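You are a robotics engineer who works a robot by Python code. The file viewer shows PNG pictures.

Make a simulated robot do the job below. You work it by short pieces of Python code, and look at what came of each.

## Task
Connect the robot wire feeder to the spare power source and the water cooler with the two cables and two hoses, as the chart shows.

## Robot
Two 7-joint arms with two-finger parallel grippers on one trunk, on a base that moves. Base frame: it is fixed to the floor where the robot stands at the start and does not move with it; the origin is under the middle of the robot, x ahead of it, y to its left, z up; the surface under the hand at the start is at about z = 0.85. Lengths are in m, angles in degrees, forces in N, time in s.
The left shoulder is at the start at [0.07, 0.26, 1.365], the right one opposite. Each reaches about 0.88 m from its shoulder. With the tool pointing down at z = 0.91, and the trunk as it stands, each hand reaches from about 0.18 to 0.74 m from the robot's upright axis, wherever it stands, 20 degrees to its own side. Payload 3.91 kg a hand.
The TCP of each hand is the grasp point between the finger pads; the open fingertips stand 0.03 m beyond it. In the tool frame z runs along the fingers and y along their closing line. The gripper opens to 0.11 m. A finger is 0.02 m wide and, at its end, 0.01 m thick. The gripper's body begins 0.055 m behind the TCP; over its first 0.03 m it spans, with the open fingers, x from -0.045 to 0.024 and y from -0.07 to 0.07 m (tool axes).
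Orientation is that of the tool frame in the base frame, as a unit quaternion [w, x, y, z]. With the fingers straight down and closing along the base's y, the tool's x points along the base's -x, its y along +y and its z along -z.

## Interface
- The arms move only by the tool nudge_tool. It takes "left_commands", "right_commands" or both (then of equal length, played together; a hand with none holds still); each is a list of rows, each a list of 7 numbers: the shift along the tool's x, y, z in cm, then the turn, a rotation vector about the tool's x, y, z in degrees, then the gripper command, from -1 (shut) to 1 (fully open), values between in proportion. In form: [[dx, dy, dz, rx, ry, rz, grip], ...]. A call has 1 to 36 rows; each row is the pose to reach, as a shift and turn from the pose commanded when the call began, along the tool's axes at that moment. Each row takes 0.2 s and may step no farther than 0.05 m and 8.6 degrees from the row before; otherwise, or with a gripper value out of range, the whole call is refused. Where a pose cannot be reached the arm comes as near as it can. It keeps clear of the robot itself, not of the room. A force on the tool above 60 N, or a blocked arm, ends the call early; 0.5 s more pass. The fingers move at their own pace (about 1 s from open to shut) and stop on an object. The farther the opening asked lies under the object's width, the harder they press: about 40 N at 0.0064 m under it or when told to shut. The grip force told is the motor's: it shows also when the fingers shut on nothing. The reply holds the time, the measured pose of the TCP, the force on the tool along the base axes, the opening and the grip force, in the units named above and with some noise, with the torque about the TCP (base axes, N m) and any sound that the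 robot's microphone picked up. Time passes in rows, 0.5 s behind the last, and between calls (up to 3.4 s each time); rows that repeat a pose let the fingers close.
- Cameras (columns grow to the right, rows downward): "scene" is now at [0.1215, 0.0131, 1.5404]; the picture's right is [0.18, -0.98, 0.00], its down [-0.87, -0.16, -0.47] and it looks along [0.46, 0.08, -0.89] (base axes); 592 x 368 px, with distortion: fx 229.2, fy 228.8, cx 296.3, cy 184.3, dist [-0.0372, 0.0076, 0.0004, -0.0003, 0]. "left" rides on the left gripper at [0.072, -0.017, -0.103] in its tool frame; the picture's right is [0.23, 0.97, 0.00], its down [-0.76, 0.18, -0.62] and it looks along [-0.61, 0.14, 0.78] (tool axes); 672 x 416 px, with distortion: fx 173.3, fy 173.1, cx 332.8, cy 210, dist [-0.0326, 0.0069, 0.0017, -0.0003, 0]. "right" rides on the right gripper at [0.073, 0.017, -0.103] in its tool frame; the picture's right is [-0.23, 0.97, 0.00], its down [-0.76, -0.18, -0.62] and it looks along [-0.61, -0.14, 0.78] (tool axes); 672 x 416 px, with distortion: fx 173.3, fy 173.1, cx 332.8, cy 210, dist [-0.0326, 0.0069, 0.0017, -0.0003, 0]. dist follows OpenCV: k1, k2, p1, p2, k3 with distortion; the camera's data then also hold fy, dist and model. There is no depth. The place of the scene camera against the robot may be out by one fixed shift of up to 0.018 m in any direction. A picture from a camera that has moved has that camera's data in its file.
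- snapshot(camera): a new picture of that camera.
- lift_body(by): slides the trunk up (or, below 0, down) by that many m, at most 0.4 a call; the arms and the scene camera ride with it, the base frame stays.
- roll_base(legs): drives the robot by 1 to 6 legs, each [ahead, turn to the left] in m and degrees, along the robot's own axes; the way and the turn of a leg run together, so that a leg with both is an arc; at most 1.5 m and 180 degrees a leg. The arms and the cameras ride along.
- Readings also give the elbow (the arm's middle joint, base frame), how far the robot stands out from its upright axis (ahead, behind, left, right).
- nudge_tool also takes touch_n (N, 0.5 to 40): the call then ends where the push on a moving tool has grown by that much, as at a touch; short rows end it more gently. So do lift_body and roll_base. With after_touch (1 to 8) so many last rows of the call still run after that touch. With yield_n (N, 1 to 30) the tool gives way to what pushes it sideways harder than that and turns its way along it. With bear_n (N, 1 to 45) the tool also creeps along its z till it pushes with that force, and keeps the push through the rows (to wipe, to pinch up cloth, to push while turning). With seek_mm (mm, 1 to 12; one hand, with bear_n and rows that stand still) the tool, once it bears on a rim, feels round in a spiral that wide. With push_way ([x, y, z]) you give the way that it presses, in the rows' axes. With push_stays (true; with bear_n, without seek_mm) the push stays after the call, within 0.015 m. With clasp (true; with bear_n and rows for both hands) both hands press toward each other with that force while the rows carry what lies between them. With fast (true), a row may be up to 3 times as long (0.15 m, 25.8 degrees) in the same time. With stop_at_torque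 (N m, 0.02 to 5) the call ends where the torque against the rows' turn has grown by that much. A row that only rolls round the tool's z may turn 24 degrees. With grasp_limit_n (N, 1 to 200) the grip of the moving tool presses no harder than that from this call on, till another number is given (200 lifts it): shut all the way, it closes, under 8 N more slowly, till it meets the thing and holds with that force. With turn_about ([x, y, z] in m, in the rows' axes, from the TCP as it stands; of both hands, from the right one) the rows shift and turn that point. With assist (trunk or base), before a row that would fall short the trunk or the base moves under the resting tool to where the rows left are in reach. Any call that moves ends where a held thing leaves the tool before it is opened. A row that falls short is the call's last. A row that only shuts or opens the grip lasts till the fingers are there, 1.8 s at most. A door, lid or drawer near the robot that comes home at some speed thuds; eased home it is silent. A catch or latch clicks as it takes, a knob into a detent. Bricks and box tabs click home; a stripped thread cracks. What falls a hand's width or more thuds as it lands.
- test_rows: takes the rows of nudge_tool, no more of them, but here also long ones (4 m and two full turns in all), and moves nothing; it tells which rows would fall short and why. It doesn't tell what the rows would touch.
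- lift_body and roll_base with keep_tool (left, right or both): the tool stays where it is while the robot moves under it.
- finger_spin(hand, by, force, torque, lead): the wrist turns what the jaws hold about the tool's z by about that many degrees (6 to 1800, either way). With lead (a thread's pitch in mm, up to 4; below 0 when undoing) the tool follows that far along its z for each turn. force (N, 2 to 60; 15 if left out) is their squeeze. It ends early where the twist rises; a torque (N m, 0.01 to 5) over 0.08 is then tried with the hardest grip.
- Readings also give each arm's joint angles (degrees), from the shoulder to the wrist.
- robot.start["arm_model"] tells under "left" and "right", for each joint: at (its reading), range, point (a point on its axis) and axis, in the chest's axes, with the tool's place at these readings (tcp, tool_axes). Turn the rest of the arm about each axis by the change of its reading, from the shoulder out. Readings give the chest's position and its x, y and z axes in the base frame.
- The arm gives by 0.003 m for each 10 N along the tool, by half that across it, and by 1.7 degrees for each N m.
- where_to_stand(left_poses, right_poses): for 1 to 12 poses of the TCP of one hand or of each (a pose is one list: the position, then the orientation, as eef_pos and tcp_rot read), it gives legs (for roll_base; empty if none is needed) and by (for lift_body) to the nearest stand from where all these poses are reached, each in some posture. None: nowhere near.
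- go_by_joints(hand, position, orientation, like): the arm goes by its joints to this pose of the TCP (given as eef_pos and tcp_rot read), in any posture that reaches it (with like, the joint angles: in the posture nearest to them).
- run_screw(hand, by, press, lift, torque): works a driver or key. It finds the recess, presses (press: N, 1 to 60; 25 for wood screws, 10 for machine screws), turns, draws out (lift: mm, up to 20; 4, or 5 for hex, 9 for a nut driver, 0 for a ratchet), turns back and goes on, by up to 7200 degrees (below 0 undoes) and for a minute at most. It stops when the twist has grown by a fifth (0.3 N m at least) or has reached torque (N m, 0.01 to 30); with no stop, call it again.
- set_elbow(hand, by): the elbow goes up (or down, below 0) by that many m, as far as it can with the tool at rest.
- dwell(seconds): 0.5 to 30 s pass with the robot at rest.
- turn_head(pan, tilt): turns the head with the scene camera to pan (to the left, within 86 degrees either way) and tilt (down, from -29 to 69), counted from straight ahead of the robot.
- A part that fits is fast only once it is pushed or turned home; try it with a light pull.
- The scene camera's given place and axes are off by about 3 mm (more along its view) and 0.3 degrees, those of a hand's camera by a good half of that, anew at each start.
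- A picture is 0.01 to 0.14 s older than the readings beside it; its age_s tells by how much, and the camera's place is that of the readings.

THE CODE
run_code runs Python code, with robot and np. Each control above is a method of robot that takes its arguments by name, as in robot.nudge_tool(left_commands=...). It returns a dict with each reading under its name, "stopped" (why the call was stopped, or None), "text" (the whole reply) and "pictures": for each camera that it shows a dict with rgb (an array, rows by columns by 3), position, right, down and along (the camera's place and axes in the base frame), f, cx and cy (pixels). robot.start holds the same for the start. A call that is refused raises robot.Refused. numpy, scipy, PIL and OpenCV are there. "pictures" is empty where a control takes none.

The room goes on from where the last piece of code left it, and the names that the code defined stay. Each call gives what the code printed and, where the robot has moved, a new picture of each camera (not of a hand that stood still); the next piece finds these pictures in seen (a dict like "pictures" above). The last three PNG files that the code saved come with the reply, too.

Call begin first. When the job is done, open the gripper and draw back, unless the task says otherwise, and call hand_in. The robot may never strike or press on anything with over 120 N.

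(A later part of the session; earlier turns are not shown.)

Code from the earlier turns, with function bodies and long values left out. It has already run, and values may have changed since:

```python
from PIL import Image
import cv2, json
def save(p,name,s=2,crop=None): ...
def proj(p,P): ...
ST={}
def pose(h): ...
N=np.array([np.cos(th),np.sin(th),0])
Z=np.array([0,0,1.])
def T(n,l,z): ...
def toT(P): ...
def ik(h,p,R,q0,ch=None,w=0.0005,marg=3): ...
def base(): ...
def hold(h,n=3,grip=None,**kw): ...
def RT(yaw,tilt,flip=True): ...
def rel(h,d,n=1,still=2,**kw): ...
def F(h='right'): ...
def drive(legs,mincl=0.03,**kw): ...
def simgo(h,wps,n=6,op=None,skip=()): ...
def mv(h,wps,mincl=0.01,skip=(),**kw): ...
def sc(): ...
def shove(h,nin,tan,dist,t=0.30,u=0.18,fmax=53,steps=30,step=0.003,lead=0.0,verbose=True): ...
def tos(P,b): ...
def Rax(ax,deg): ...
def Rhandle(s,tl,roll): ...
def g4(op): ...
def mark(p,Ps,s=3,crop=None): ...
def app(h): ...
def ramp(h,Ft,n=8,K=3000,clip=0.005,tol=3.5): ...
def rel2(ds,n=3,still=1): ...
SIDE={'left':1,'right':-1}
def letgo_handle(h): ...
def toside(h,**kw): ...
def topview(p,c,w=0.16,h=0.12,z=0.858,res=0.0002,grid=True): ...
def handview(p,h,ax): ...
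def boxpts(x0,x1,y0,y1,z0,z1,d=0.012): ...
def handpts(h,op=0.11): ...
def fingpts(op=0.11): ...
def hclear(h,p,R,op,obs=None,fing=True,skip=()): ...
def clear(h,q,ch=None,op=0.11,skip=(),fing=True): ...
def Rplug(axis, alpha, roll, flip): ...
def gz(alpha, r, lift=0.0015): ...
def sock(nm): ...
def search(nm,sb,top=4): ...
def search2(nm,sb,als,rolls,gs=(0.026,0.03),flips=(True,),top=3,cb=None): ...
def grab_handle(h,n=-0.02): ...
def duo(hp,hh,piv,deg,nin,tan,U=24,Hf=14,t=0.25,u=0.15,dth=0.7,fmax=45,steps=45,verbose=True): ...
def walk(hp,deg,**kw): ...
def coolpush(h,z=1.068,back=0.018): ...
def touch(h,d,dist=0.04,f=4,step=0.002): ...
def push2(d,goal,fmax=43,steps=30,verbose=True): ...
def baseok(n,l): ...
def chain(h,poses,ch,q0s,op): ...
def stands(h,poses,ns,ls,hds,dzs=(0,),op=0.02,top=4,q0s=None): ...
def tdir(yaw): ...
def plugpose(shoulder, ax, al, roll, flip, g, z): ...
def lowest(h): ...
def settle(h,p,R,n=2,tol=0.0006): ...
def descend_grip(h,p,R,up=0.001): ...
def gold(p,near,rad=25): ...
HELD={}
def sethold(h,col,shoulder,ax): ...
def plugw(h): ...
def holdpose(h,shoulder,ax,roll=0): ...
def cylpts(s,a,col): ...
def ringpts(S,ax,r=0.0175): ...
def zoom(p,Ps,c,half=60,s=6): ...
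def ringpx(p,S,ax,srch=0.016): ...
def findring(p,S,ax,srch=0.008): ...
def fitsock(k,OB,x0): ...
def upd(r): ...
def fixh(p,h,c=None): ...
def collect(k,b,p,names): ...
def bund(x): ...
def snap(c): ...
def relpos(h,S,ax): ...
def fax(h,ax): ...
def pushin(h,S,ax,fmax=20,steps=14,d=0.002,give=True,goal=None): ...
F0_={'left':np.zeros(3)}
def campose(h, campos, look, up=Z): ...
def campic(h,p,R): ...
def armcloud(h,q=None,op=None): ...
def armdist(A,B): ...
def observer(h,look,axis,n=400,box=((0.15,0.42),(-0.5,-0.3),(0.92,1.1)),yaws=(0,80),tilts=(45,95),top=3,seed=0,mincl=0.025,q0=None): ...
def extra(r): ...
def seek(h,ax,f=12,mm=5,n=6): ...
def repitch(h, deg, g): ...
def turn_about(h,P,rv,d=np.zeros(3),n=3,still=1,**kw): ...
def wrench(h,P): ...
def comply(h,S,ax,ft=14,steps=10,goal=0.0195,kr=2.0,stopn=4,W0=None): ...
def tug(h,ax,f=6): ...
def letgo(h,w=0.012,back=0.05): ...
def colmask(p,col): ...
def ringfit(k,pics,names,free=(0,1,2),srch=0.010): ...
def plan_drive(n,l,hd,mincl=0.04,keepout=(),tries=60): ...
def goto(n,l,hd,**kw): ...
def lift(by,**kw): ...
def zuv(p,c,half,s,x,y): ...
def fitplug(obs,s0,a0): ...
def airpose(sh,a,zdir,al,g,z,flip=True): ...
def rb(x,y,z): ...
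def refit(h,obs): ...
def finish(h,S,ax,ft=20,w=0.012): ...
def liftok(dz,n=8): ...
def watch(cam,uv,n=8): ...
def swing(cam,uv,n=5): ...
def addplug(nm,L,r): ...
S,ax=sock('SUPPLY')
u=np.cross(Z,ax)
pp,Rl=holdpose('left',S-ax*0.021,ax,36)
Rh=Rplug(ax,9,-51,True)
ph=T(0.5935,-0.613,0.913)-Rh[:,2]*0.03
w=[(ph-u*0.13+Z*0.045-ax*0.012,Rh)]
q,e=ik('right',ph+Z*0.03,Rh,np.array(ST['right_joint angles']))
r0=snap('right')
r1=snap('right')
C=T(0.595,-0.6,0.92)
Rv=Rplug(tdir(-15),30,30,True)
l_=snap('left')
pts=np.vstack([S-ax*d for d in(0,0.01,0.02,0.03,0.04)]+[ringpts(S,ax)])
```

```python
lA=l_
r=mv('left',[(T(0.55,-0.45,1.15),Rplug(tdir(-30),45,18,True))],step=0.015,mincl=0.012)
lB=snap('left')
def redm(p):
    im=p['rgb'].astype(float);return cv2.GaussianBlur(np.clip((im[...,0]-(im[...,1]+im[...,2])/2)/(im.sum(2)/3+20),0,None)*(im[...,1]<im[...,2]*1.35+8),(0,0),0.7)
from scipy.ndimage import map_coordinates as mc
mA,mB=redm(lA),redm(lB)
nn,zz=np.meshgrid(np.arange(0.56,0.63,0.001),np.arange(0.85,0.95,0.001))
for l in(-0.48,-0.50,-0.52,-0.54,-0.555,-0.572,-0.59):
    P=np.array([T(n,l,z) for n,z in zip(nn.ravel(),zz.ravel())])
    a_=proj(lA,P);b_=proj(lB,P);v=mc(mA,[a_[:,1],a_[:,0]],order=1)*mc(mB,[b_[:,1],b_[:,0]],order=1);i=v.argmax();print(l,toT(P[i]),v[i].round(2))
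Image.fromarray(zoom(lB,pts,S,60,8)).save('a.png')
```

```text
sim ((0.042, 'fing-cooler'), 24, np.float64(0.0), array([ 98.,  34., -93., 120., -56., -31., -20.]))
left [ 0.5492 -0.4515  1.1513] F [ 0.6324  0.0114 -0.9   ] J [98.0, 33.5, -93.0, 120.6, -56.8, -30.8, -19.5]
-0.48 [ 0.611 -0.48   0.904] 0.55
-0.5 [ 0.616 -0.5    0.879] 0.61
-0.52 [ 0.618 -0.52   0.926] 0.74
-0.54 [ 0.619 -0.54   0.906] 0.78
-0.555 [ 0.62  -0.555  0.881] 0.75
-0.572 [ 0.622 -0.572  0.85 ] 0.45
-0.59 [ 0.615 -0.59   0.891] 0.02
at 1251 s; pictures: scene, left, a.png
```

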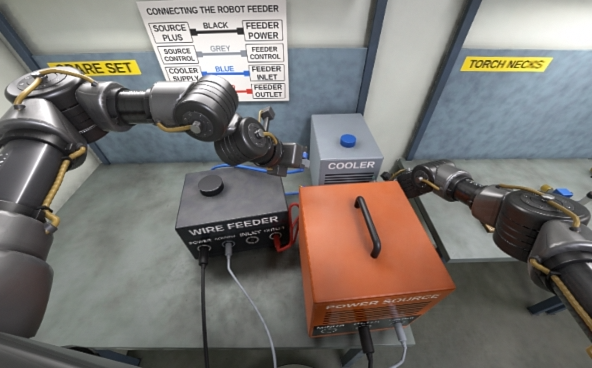

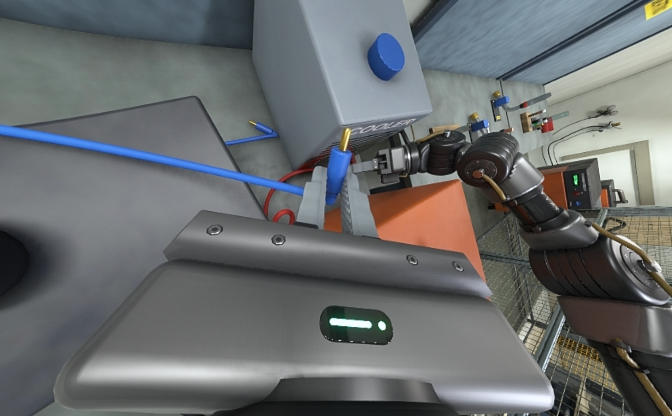

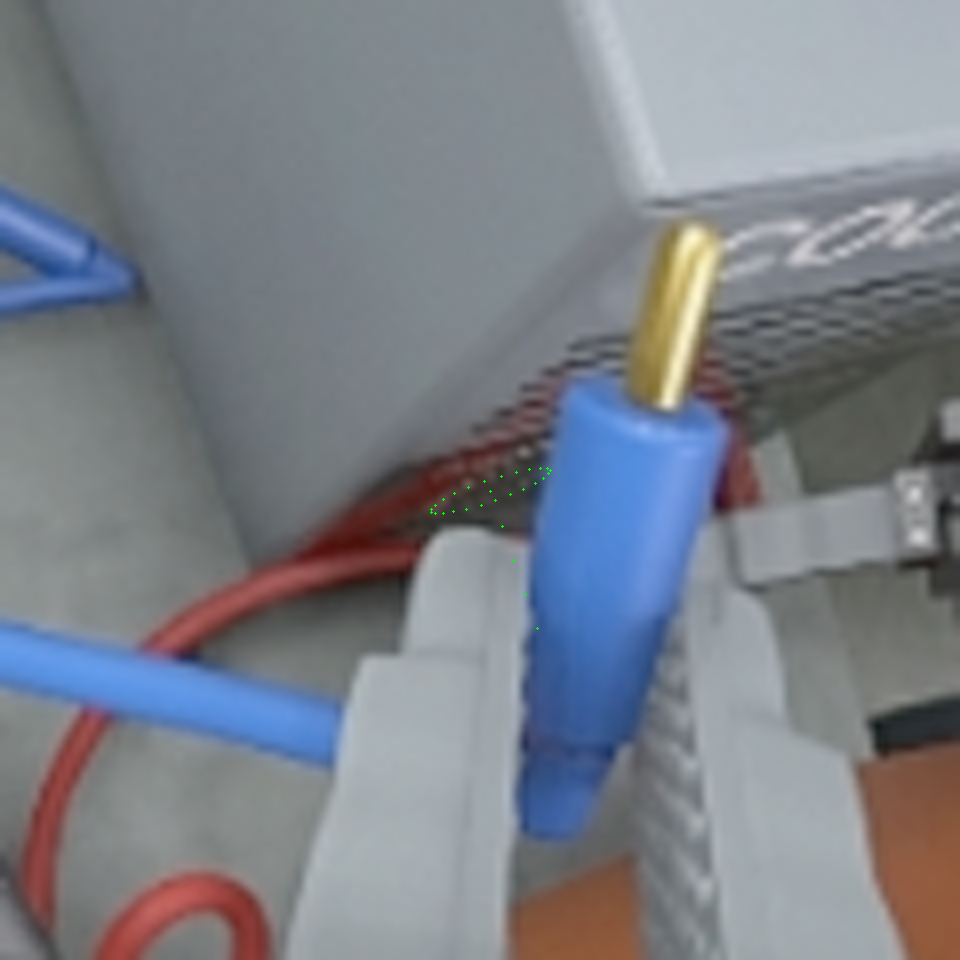

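```python
pp,Rl=holdpose('left',S-ax*0.021-u*0.0005,ax,36)
r=mv('left',[(pp+Z*0.21+u*0.05,Rl)],step=0.02,mincl=0.012)
q,e=ik('left',pp,Rl,np.array(ST['left_joint angles']));print('armdist',armdist(armcloud('left',q),armcloud('right')))
r=mv('left',[(pp+Z*0.14+u*0.012,Rl),(pp+Z*0.04,Rl)],step=0.01,mincl=0.010,touch_n=6)
r=mv('left',[(pp,Rl)],step=0.004,mincl=0.008,touch_n=4)
print(settle('left',pp,Rl),relpos('left',S,ax),F('left'),F('right'))
l_=snap('left');r_=snap('right');sh2,a2=plugw('left');PP=np.vstack([cylpts(sh2,a2,'blue'),ringpts(S,ax)])
Image.fromarray(np.hstack([zoom(r_,PP,sh2,40,9),zoom(l_,PP,sh2,60,6)])).save('a.png')
```

```text
sim ((0.042, 'fing-cooler'), 25, np.float64(0.0), array([ 95.,  24., -87.,  90., -59.,   6.,  -5.]))
left [ 0.5741 -0.5093  1.145 ] F [ 0.0598  0.1908 -0.8   ] J [95.0, 24.7, -87.4, 90.7, -58.2, 6.6, -5.0]
armdist 0.009854596813543719
sim ((0.013, 'arm-source'), 27, np.float64(0.0), array([ 79.,  16., -95.,  78., -44.,  -2., -16.]))
left [ 0.5747 -0.5599  0.977 ] F [ 0.7577  0.0769 -0.2   ] J [79.7, 15.8, -95.3, 77.7, -44.5, -1.6, -15.6]
sim ((0.01, 'arm-source'), 38, np.float64(0.0), array([ 76.,  15., -97.,  74., -41.,  -1., -19.]))
left [ 0.5752 -0.5599  0.9385] F [-1.1636 -0.3689 -1.1   ] J [76.0, 14.5, -96.7, 73.6, -41.2, -1.6, -19.4]
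[-0.0005 -0.0004 -0.0003] [-0.0058 -0.0007 -0.0006] [-0.3105 -0.3219  0.1   ] [0.0299 0.0954 0.8   ]
at 1265 s; pictures: scene, left, a.png
```

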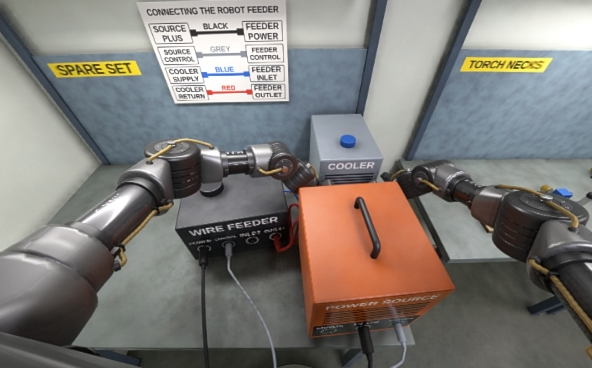

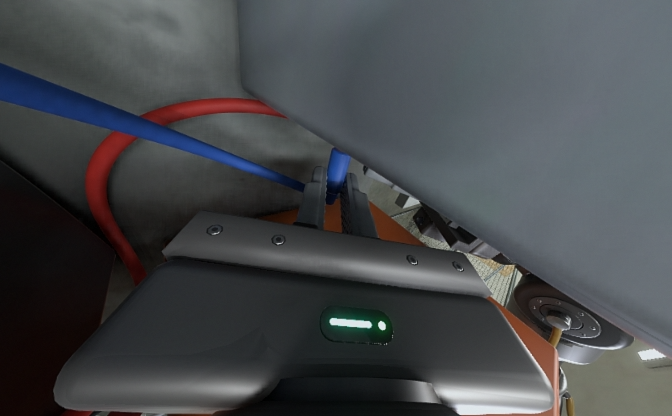

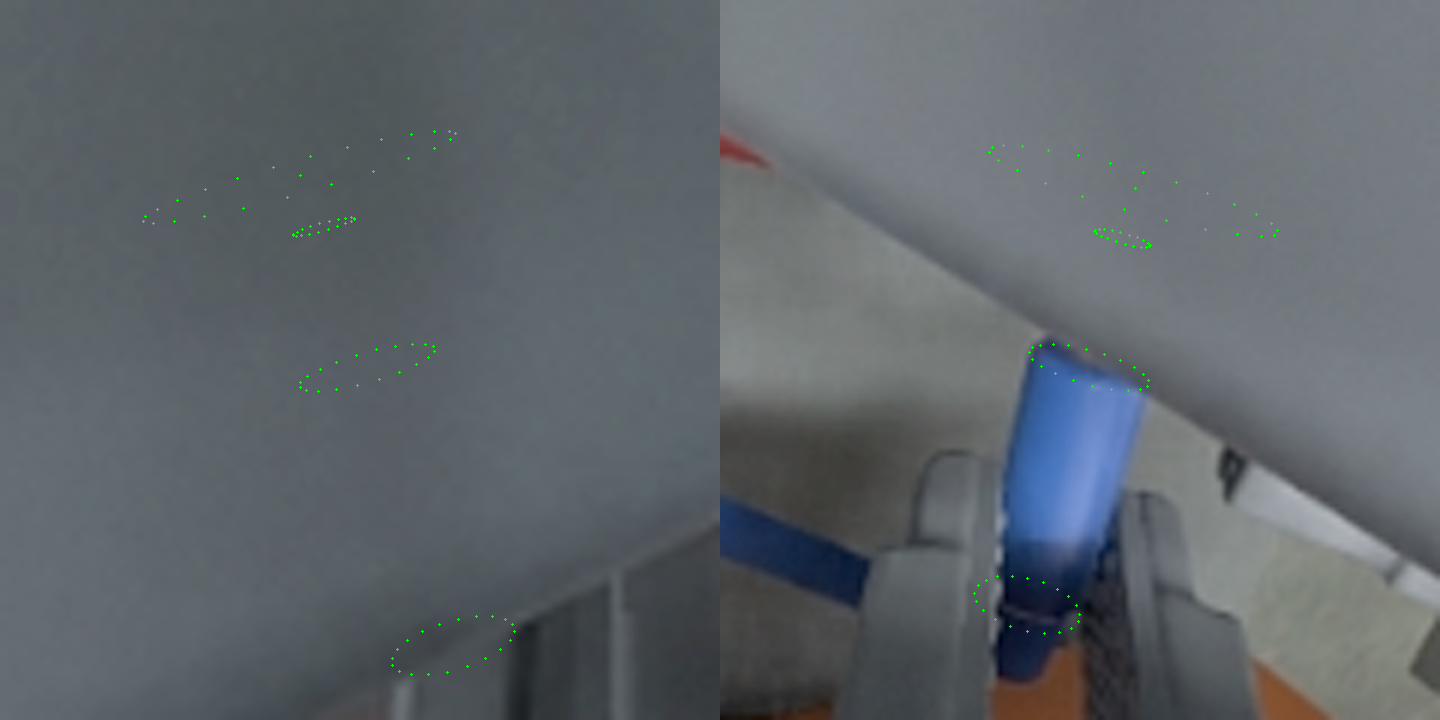

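```python
hold('left',3);F0_['left']=app('left');W0=wrench('left',S);print(fax('left',ax),W0)
pushin('left',S,ax,fmax=5,steps=8,d=0.002)
```

```text
[-0.5 -0.2 -0. ] (array([0.4, 0.4, 0. ]), array([ 0.0721, -0.0121, -0.0495]))
0 [-0.0029 -0.0001 -0.0012] [-0.7 -0.3  0.7] [0.08, 0.02, -0.02] 
1 [-0.0007 -0.0021 -0.0017] [-0.2  0.2 -0. ] [0.07, 0.0, 0.0] 
2 [ 0.0015 -0.001  -0.0014] [ 0.4 -0.3  0.6] [0.12, 0.06, 0.01] 
3 [ 0.0031 -0.0004 -0.0017] [ 2.5 -1.3  2. ] [0.09, 0.16, 0.03] 
4 [ 0.0055 -0.0001 -0.0022] [ 3.5 -1.3  2.1] [0.06, 0.22, 0.02] 
5 [ 0.0071 -0.0019 -0.0012] [ 3.8 -1.1  3.5] [0.05, 0.23, -0.04] 
6 [ 0.0077 -0.0017 -0.001 ] [ 3.8 -1.3  1.2] [0.04, 0.15, 0.01] 
7 [ 0.0082  0.0001 -0.0003] [ 6.2 -2.2  1.4] [0.04, 0.23, -0.04]
at 1273 s; pictures: scene, left
```

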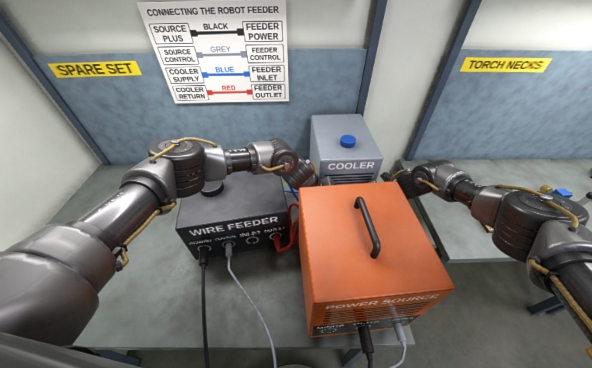

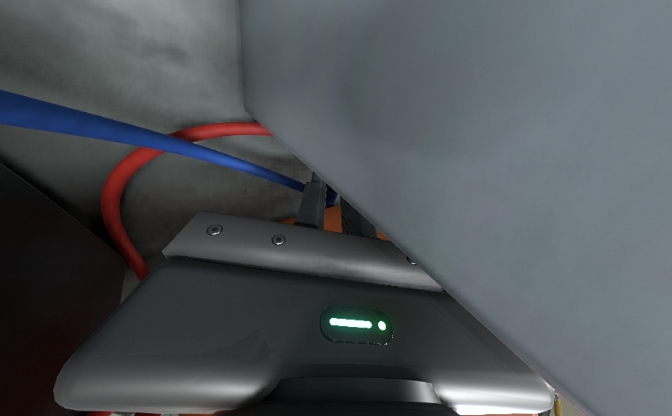

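```python
comply('left',S,ax,ft=20,steps=9,kr=1.5,stopn=2,W0=W0)
p,R=pose('left');print(hclear('left',p,R,0.014),F('right'))
```

```text
0 [ 0.0097 -0.0013 -0.0011] F [ 9.4 -1.5 -0.3] M(u,z) -0.03 0.1 pitch -0.7 
1 [ 0.0097  0.0001 -0.0027] F [12.5 -2.3  1.2] M(u,z) -0.02 0.05 pitch -1.0 
  >> heard: snap
2 [ 0.0135 -0.0016 -0.0017] F [11.2 -1.   0.5] M(u,z) -0.05 0.03 pitch -0.9 
3 [ 0.0149 -0.0006 -0.0017] F [12.7 -1.3  1.3] M(u,z) -0.01 0.02 pitch -0.9 
4 [ 0.0148 -0.0006 -0.0018] F [17.6 -2.8  0.7] M(u,z) -0.12 0.05 pitch -1.1 
5 [ 0.0148 -0.0007 -0.0018] F [19.2 -3.2 -0.1] M(u,z) -0.1 0.02 pitch -1.2 
6 [ 0.0149 -0.0006 -0.0017] F [18.4 -1.3 -1.3] M(u,z) -0.11 0.01 pitch -1.0 
[(0.007, 'hand-cooler'), (0.014, 'wrist-cooler'), (0.019, 'fing-cooler')] [ 1.3359 -0.4187  1.5   ]
at 1281 s; pictures: scene, left
```

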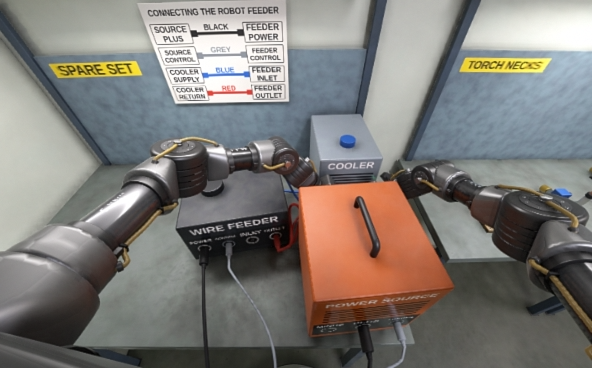

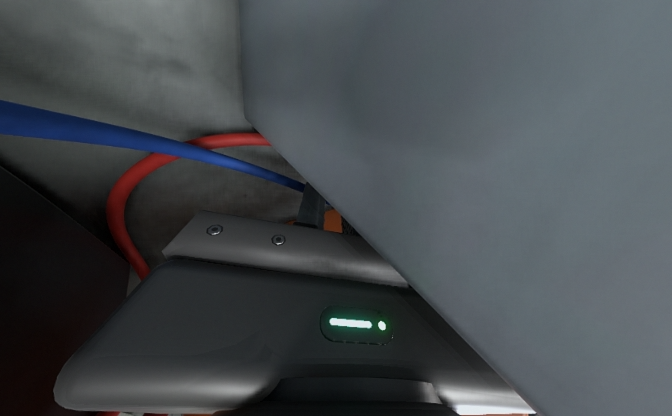

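```python
print('holds',tug('left',ax,5))
comply('left',S,ax,ft=12,steps=3,kr=0.5,stopn=2,W0=W0)
rel('left',ax*float(-(app('left')@ax)/2500),n=2,still=1)
hold('left',4,grip=g4(0.024));print(F('left'))
p,R=pose('left')
r=mv('left',[(p-R[:,2]*0.022-ax*0.004,R),(p-R[:,2]*0.022-ax*0.014+Z*0.03,Rl),(pp+Z*0.14+u*0.012,Rl)],step=0.007,mincl=0.004,touch_n=6);HELD.pop('left',None)
r=mv('left',[(pp+Z*0.22+u*0.06,Rl)],step=0.02,mincl=0.01)
r=mv('right',[(ph+Z*0.03-ax*0.002,Rh)],step=0.005,mincl=0.006,touch_n=6,skip=('pRETURN',))
r=mv('right',[(ph-u*0.13+Z*0.045-ax*0.012,Rh)],step=0.012,mincl=0.006,touch_n=6,skip=('pRETURN',))
r=mv('right',[(T(0.555,-0.79,0.97),RT(80,72))],step=0.02,mincl=0.012)
addplug('SUPPLY',0.048,0.008)
r_=snap('right');save(r_,'a.png',6,crop=(250,20,410,180))
```

```text
tug [-8.  4.  2.] moved -0.0005
holds True
0 [ 0.015  -0.0019 -0.0011] F [ 4.4 -0.  -1.2] M(u,z) -0.07 -0.05 pitch -0.3 
1 [ 0.015  -0.0019 -0.0011] F [ 8.8  0.9 -0. ] M(u,z) -0.07 0.03 pitch -0.5 
2 [ 0.015  -0.0019 -0.0012] F [ 9.3 -0.6 -0.1] M(u,z) -0.03 0.01 pitch -0.7 
[ 1.5624 -0.6992  3.2   ]
sim ((0.009, 'hand-cooler'), 31, np.float64(0.0), array([ 88.,  19., -90.,  85., -53.,   1.,  -8.]))
left [ 0.5751 -0.5463  1.0734] F [-0.8474 -0.3632  0.8   ] J [87.5, 19.2, -89.0, 85.1, -53.8, 0.3, -8.6]
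sim ((0.025, 'hand-source'), 23, np.float64(0.0), array([ 95.,  26., -85.,  92., -61.,   6.,  -5.]))
left [ 0.5719 -0.5014  1.1593] F [ 0.3632 -0.8474  0.4   ] J [95.1, 25.8, -85.4, 91.7, -60.2, 6.6, -5.1]
sim ((0.011, 'hand-cooler'), 39, np.float64(0.0), array([ 76.,  19., -98.,  52., -40.,  40., -55.]))
right [ 0.5895 -0.6367  0.96  ] F [-0.6922 -0.2023 -0.1   ] J [76.3, 17.7, -99.1, 50.7, -40.2, 41.0, -55.2]
sim ((0.018, 'hand-source'), 25, np.float64(0.0), array([  80.,   23., -110.,   40.,  -40.,   59.,  -62.]))
right [ 0.5799 -0.7662  0.9778] F [-0.1552 -0.1609  0.1   ] J [80.4, 23.4, -109.6, 40.2, -40.3, 59.3, -61.7]
sim ((0.052, 'fing-cooler'), 10, np.float64(0.0), array([  70.,   29., -110.,   37.,    2.,   77., -118.]))
right [ 0.5538 -0.7908  0.9691] F [ 0.3219 -0.3105  0.    ] J [70.0, 29.0, -110.8, 37.1, 3.2, 76.9, -117.1]
at 1310 s; pictures: scene, right, left, a.png
```

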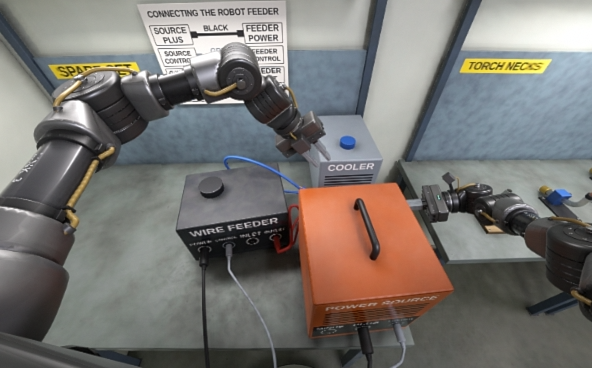

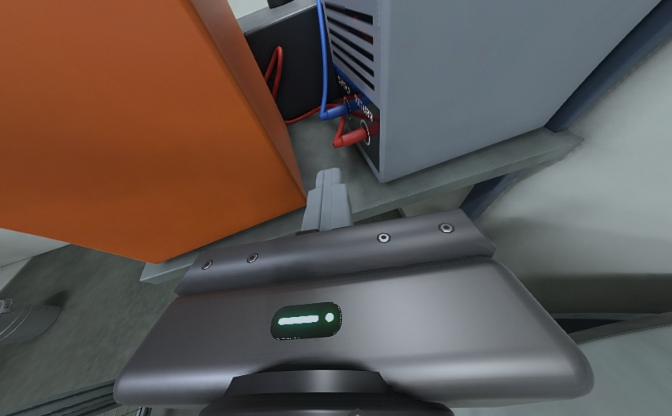

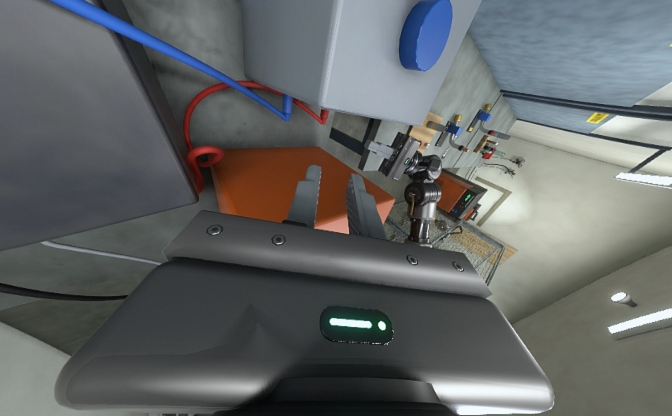

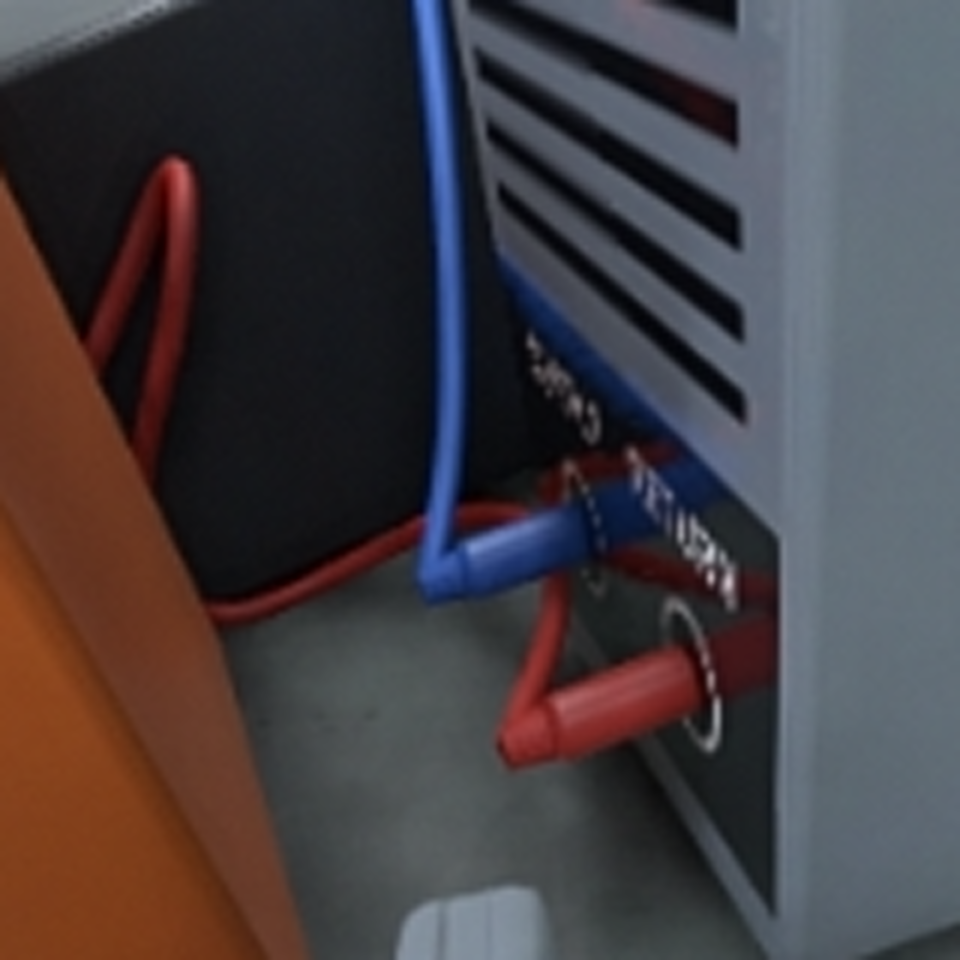

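```python
r=mv('right',[(T(0.54,-0.80,1.2),RT(70,60)),(T(0.42,-0.80,1.28),RT(50,50))],step=0.035,mincl=0.015)
r=mv('left',[(T(0.66,-0.40,1.19),RT(-55,25))],step=0.025,mincl=0.03)
l_=snap('left');s=sc()
Image.fromarray(topview(l_,(0.74,-0.42),0.3,0.3,res=0.0003)).save('a.png');save(s,'b.png',4,crop=(170,110,390,270))
```

```text
sim ((0.067, 'fing-source'), 17, np.float64(0.0), array([ 131.,   64., -118.,  115.,  -38.,   25.,  -85.]))
right [ 0.4213 -0.8012  1.2798] F [-1.0853  0.5497 -0.3   ] J [129.7, 64.3, -115.7, 115.1, -38.9, 24.5, -84.7]
sim ((0.053, 'fing-cooler'), 20, np.float64(0.0), array([ 110.,   26., -105.,   81.,  -63.,   12.,  -72.]))
left [ 0.6617 -0.401   1.1884] F [0.3461 0.1011 0.    ] J [109.7, 26.4, -103.6, 80.4, -63.5, 12.2, -73.2]
at 1315 s; pictures: scene, right, left, a.png, b.png
```

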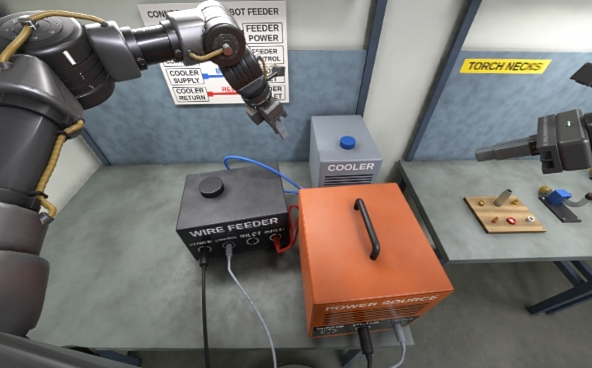

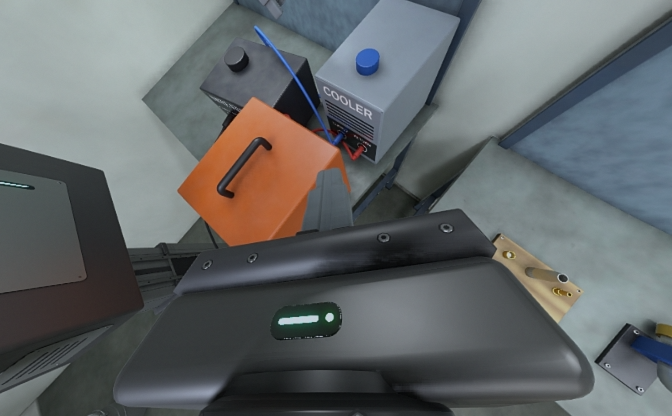

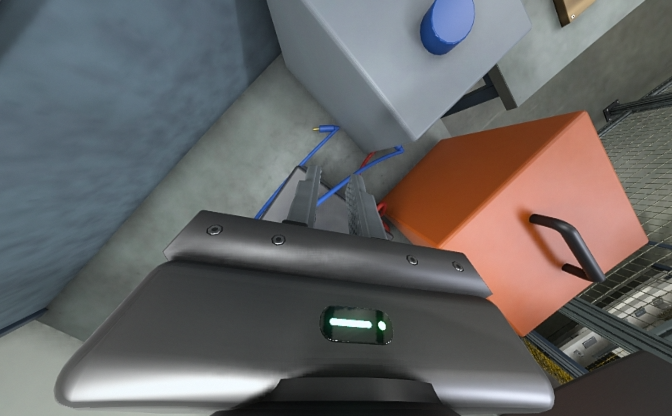

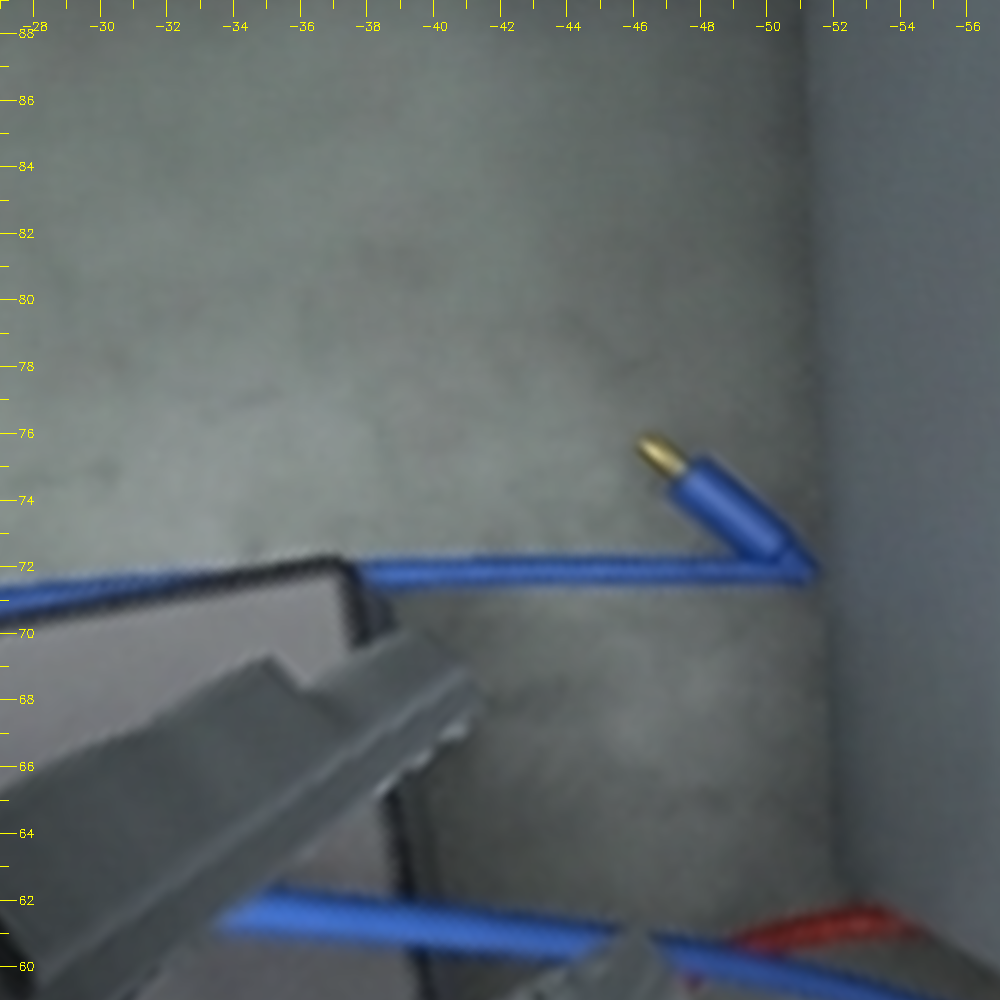

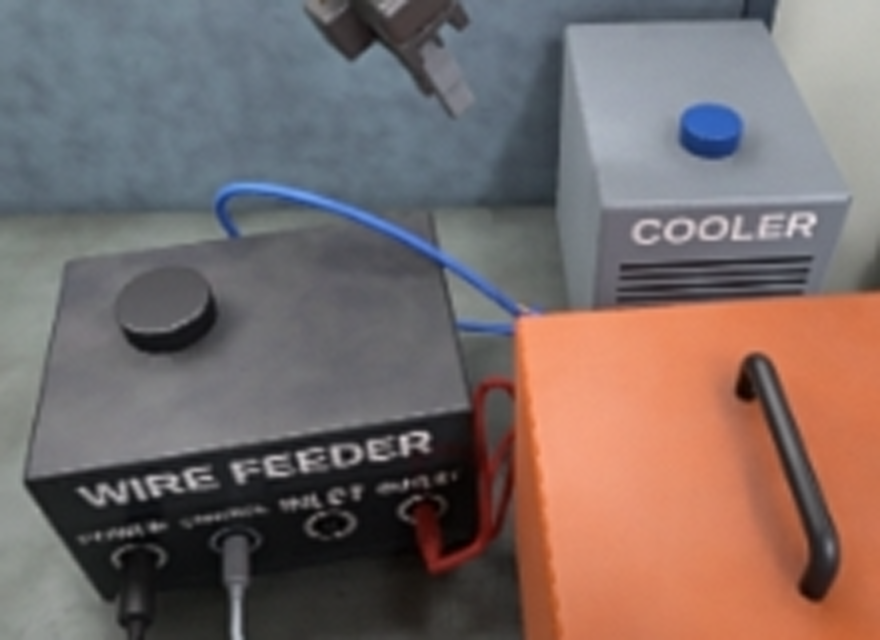

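```python
V=[l_,s,snap('right')]
r=mv('left',[(T(0.70,-0.22,1.2),RT(-50,40))],step=0.025,mincl=0.03);V.append(snap('left'))
r=mv('left',[(T(0.74,-0.18,1.16),RT(-45,60))],step=0.025,mincl=0.03);V.append(snap('left'))
def bluem(p):
    im=p['rgb'].astype(float);return cv2.GaussianBlur(np.clip((im[...,2]-im[...,0])/(im[...,2]+15)-0.4,0,None),(0,0),0.6)
MB=[bluem(p) for p in V]
nn,zz=np.meshgrid(np.arange(0.66,0.80,0.002),np.arange(0.85,1.12,0.002))
for l in np.arange(-0.24,-0.52,-0.02):
    P=T(0,l,0)+nn.ravel()[:,None]*N+zz.ravel()[:,None]*Z;v=0
    for p,m in zip(V,MB):
        a_=proj(p,P);v=v+np.sqrt(mc(m,[a_[:,1],a_[:,0]],order=1))
    i=v.argmax();print(toT(P[i]),v[i].round(2))
save(V[3],'a.png',3,crop=(150,0,500,230))
```

```text
sim ((0.133, 'wrist-lamp'), 22, np.float64(0.0), array([ 108.,   54., -102.,   88.,  -52.,   11.,  -87.]))
left [ 0.7006 -0.2184  1.2022] F [0.3461 0.1011 0.2   ] J [108.8, 54.0, -102.5, 87.7, -52.4, 11.2, -87.0]
sim ((0.121, 'hand-knob'), 36, np.float64(0.0), array([ 93.,  63., -99.,  87., -24.,   8., -92.]))
left [ 0.7397 -0.181   1.1568] F [ 0.3646  0.8289 -0.7   ] J [92.4, 62.6, -98.6, 86.8, -23.8, 7.9, -92.7]
[ 0.674 -0.24   1.072] 1.27
[ 0.668 -0.26   1.076] 1.3
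[ 0.662 -0.28   1.076] 1.36
[ 0.66  -0.3    1.074] 1.65
[ 0.662 -0.32   1.12 ] 0.98
[ 0.714 -0.34   1.002] 0.96
[ 0.716 -0.36   0.986] 1.02
[ 0.716 -0.38   0.968] 1.01
[ 0.714 -0.4    0.956] 1.18
[ 0.716 -0.42   0.932] 1.29
[ 0.718 -0.44   0.866] 1.31
[ 0.718 -0.46   0.9  ] 1.22
[ 0.736 -0.48   0.866] 1.36
[ 0.722 -0.5    0.854] 1.57
[ 0.72 -0.52  0.85] 0.8
at 1319 s; pictures: scene, left, a.png
```

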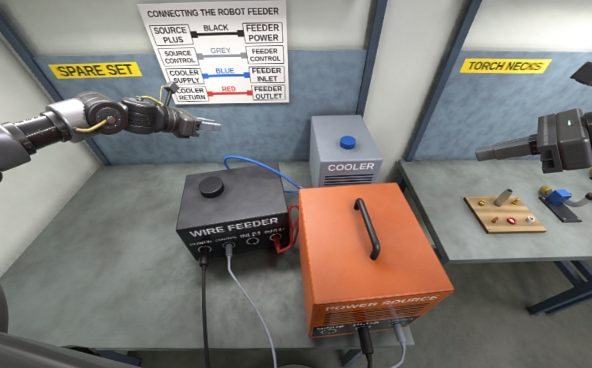

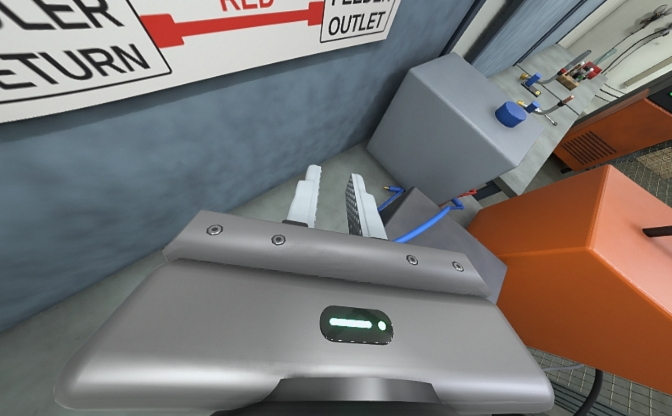

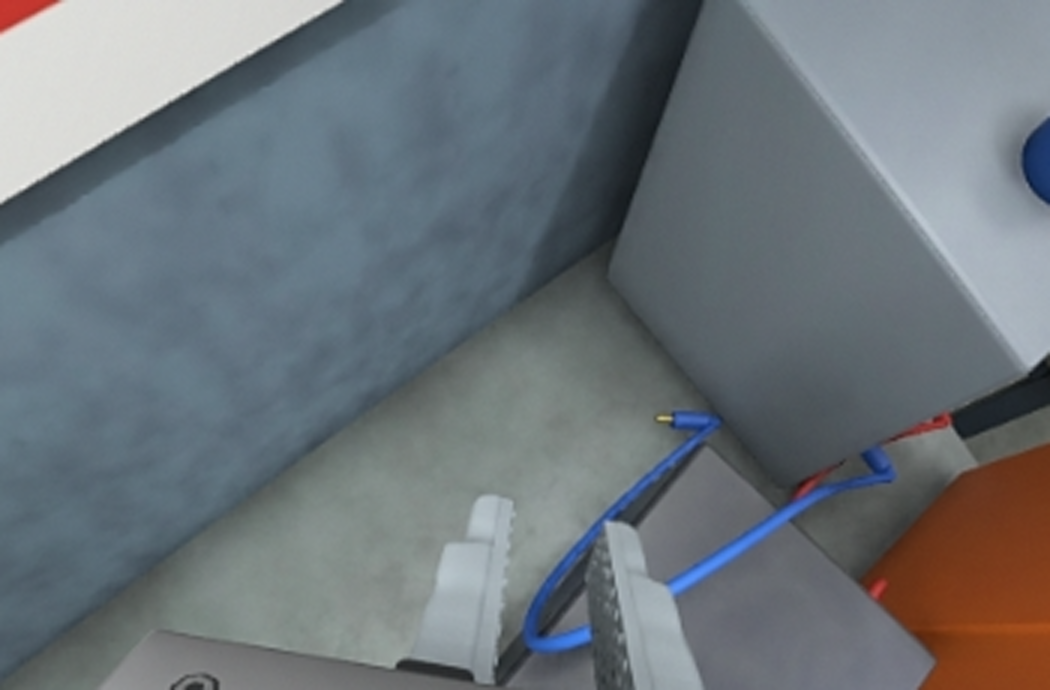

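```python
A_=T(0.7145,-0.36,0.986);B_=T(0.718,-0.46,0.90);dv=(B_-A_)/np.linalg.norm(B_-A_)
res=[]
for h in SIDE:
 for l in(-0.405,-0.42,-0.435,-0.45):
  G=A_+(B_-A_)*((l+0.36)/-0.10)
  for yaw in(-90,-75,-105):
   for tilt in(-15,-5,5,15):
    for roll in(-15,-5,5,15):
     for flip in(True,False):
        R=Rplug(tdir(yaw),tilt,roll,flip);p=G-R[:,2]*0.02
        c=hclear(h,p,R,0.026,skip=('table','apron'));res.append((c[0][0],c[0][1],h,l,yaw,tilt,roll,flip))
res.sort(key=lambda x:-x[0])
for h in SIDE:
  for fl in(True,False): 
    for x in [x for x in res if x[2]==h and x[7]==fl][:4]: print(x)
```

```text
(0.006, 'hand-feeder', 'left', -0.405, -75, -5, 15, True)
(0.004, 'hand-feeder', 'left', -0.405, -75, -5, 5, True)
(0.004, 'hand-cooler', 'left', -0.45, -90, 15, 15, True)
(0.003, 'hand-feeder', 'left', -0.42, -75, 5, 15, True)
(0.019, 'hand-feeder', 'left', -0.42, -75, -5, -5, False)
(0.019, 'hand-feeder', 'left', -0.42, -75, -5, 5, False)
(0.019, 'hand-feeder', 'left', -0.42, -75, -5, 15, False)
(0.018, 'hand-feeder', 'left', -0.435, -75, -5, 15, False)
(0.006, 'hand-feeder', 'right', -0.405, -75, -5, 15, True)
(0.004, 'hand-feeder', 'right', -0.405, -75, -5, 5, True)
(0.004, 'hand-cooler', 'right', -0.45, -90, 15, 15, True)
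(0.003, 'hand-feeder', 'right', -0.42, -75, 5, 15, True)
(0.028, 'wrist-cooler', 'right', -0.435, -75, -5, 15, False)
(0.026, 'hand-cooler', 'right', -0.45, -90, 5, 15, False)
(0.024, 'hand-feeder', 'right', -0.45, -90, 5, 5, False)
(0.024, 'hand-feeder', 'right', -0.45, -75, 5, 15, False)
at 1319 s; pictures: none, as the robot has not moved
```

```python
G=A_+(B_-A_)*0.85
for yaw,tilt,roll in[(-85,3,0),(-80,3,0),(-80,3,-6),(-90,5,5),(-80,0,5)]:
    R=Rplug(tdir(yaw),tilt,roll,False);print(yaw,tilt,roll,hclear('right',G-R[:,2]*0.02,R,0.026,skip=('table','apron')))
Rk=Rplug(tdir(-83),3,0,False);pk=G-Rk[:,2]*0.02
o=stands('right',[(pk,Rk),(pk+Z*0.22,Rk)],(-0.02,),(-0.42,-0.3,-0.2),(0,15,30,45),dzs=(0,-0.08),op=0.026,top=10,q0s=[[85,40,-110,60,-50,20,-120]])
```

```text
-85 3 0 [(0.012, 'hand-feeder'), (0.028, 'hand-cooler'), (0.028, 'wrist-feeder')]
-80 3 0 [(0.005, 'hand-feeder'), (0.027, 'hand-cooler'), (0.028, 'wrist-feeder')]
-80 3 -6 [(-0.004, 'hand-feeder'), (0.026, 'hand-cooler'), (0.028, 'wrist-feeder')]
-90 5 5 [(0.02, 'hand-feeder'), (0.027, 'wrist-feeder'), (0.031, 'hand-cooler')]
-80 0 5 [(0.016, 'hand-feeder'), (0.024, 'hand-cooler'), (0.026, 'wrist-cooler')]
(25, (-0.02, -0.2, 45, 0), (0.101, 'arm-lamp'), [array([  83.,   78., -121.,   74.,  -54.,    6., -142.]), array([ -19.,  120.,  -17.,   91.,  -54.,   25., -132.])])
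(12, (-0.02, -0.2, 45, -0.08), (0.123, 'arm-lamp'), [array([  92.,   84., -112.,   80.,  -72.,    1., -145.]), array([ -12.,  125.,  -17.,   89.,  -62.,   33., -136.])])
(9, (-0.02, -0.2, 15, 0), (0.129, 'arm-lamp'), [array([  81.,   21., -133.,   33.,  -55.,   29., -147.]), array([ 107.,   27., -131.,   52.,  -75.,   29., -149.])])
(6, (-0.02, -0.42, 30, 0), (0.122, 'arm-lamp'), [array([  84.,   25., -125.,   49.,  -59.,   17., -126.]), array([ 108.,   30., -122.,   64.,  -78.,   22., -126.])])
(6, (-0.02, -0.3, 15, -0.08), (0.128, 'arm-handle'), [array([  92.,   14., -133.,   43.,  -61.,   29., -137.]), array([ 114.,   11., -141.,   44.,  -76.,   46., -145.])])
(6, (-0.02, -0.2, 15, -0.08), (0.133, 'arm-source'), [array([  93.,   26., -133.,   48.,  -60.,   26., -143.]), array([ 116.,   23., -140.,   48.,  -78.,   41., -153.])])
(4, (-0.02, -0.3, 30, 0), (0.12, 'arm-lamp'), [array([  85.,   41., -124.,   61.,  -57.,   12., -132.]), array([ 111.,   46., -123.,   73.,  -80.,   17., -133.])])
(3, (-0.02, -0.3, 15, 0), (0.134, 'arm-lamp'), [array([  82.,    9., -144.,   32.,  -49.,   37., -131.]), array([ 107.,   15., -135.,   50.,  -71.,   36., -138.])])
(2, (-0.02, -0.2, 30, 0), (0.121, 'arm-lamp'), [array([  85.,   52., -126.,   62.,  -54.,   12., -141.]), array([ 115.,   57., -125.,   73.,  -82.,   15., -144.])])
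(1, (-0.02, -0.42, 30, -0.08), (0.101, 'arm-handle'), [array([  93.,   29., -122.,   59.,  -66.,   16., -125.]), array([ 117.,   27., -128.,   60.,  -83.,   31., -130.])])
at 1319 s; pictures: none, as the robot has not moved
```

```python
r=mv('left',[(T(0.45,-0.28,1.27),RT(-55,45))],step=0.035,mincl=0.03)
lift(0.05)
r=drive([[0,45]],mincl=0.04)
upd(robot.turn_head(pan=-30,tilt=45))
Rk=Rplug(tdir(-90),5,5,False);pk=G-Rk[:,2]*0.02
print(toT(pose('left')[0]),toT(pose('right')[0]),ST['right_joint angles'])
w=[(T(0.66,-0.44,1.22),RT(80,12)),(pk+Z*0.16,Rk)]
print(simgo('right',w+[(pk,Rk)]))
```

```text
sim ((0.122, 'hand-knob'), 1, np.float64(0.0), array([ 136.,   64., -107.,  143.,  -54.,    1.,  -45.]))
left [ 0.449  -0.2806  1.2698] F [ 0.2564 -0.1851  0.6   ] J [127.1, 64.2, -94.6, 143.7, -59.7, 1.9, -43.1]
chest [0.0989, -0.4054, 1.359] None
sim ((0.088, 'right', 'wrist-lamp', array([-0.03, -0.42,  0.  ]), 32), array([-0.027, -0.42 ,  0.   ]), 32.1)
base [-0.0235 -0.4193  0.    ] 33.3 None
[0.2071 0.0196 1.321 ] [ 0.5593 -0.361   1.3307] [130.0, 64.1, -116.6, 115.0, -38.3, 24.7, -84.8]
((0.02, 'hand-feeder'), 1, np.float64(0.0), array([  87.,   23., -146.,   47.,  -48.,   36., -110.]))
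at 1327 s; pictures: scene, right, left
```

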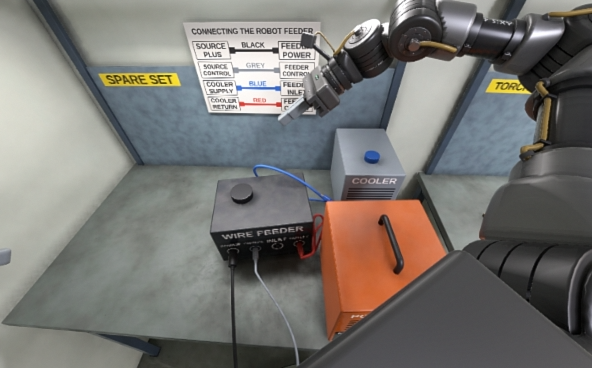

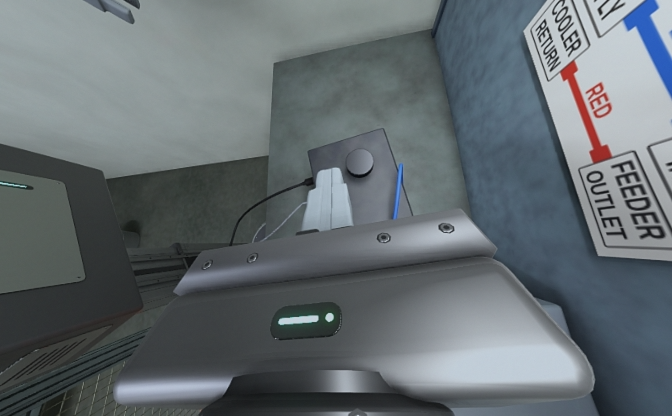

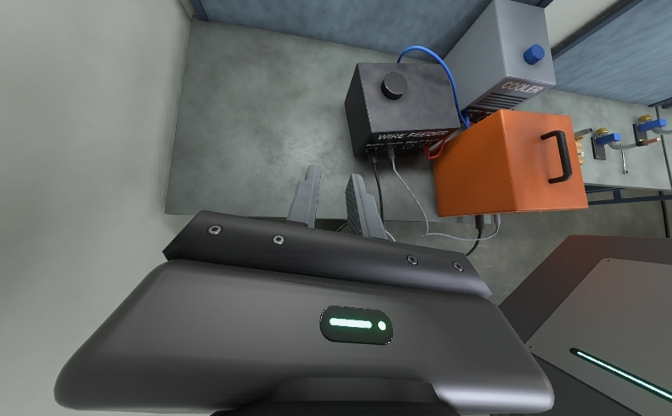

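```python
r=mv('right',[(T(0.58,-0.42,1.2),RT(80,35))],step=0.03,mincl=0.03,grip=g4(0.026))
upd(robot.set_elbow(hand='right',by=-0.08));print(ST['right_joint angles'])
w=[(T(0.69,-0.44,1.17),RT(85,8)),(pk+Z*0.13,Rk)]
print(simgo('right',w+[(pk,Rk)]))
r=mv('right',w,step=0.02,mincl=0.02)
r_=snap('right');HP=np.array([A_+(B_-A_)*t for t in np.linspace(0,1.5,16)])
Image.fromarray(mark(r_,HP,5,crop=(250,60,430,230))).save('a.png')
```

```text
sim ((0.097, 'wrist-lamp'), 22, np.float64(0.0), array([ 125.,   66., -125.,  121.,  -46.,    6.,  -81.]))
right [ 0.5799 -0.419   1.1995] F [-0.1908  0.0598  0.4   ] J [123.6, 66.4, -123.8, 120.7, -46.2, 5.6, -81.0]
[86.2, 68.4, -72.8, 119.7, -67.7, 2.5, -84.0]
((0.02, 'hand-feeder'), 1, np.float64(0.0), array([  79.,   22., -122.,   30.,  -69.,   25., -133.]))
sim ((0.041, 'hand-cooler'), 1, np.float64(0.0), array([  94.,   30., -115.,   48.,  -82.,   18., -130.]))
right [ 0.7195 -0.4422  1.0641] F [-0.1495 -0.4771 -0.6   ] J [98.1, 29.5, -127.0, 53.4, -74.5, 26.5, -124.1]
at 1334 s; pictures: scene, right, a.png
```

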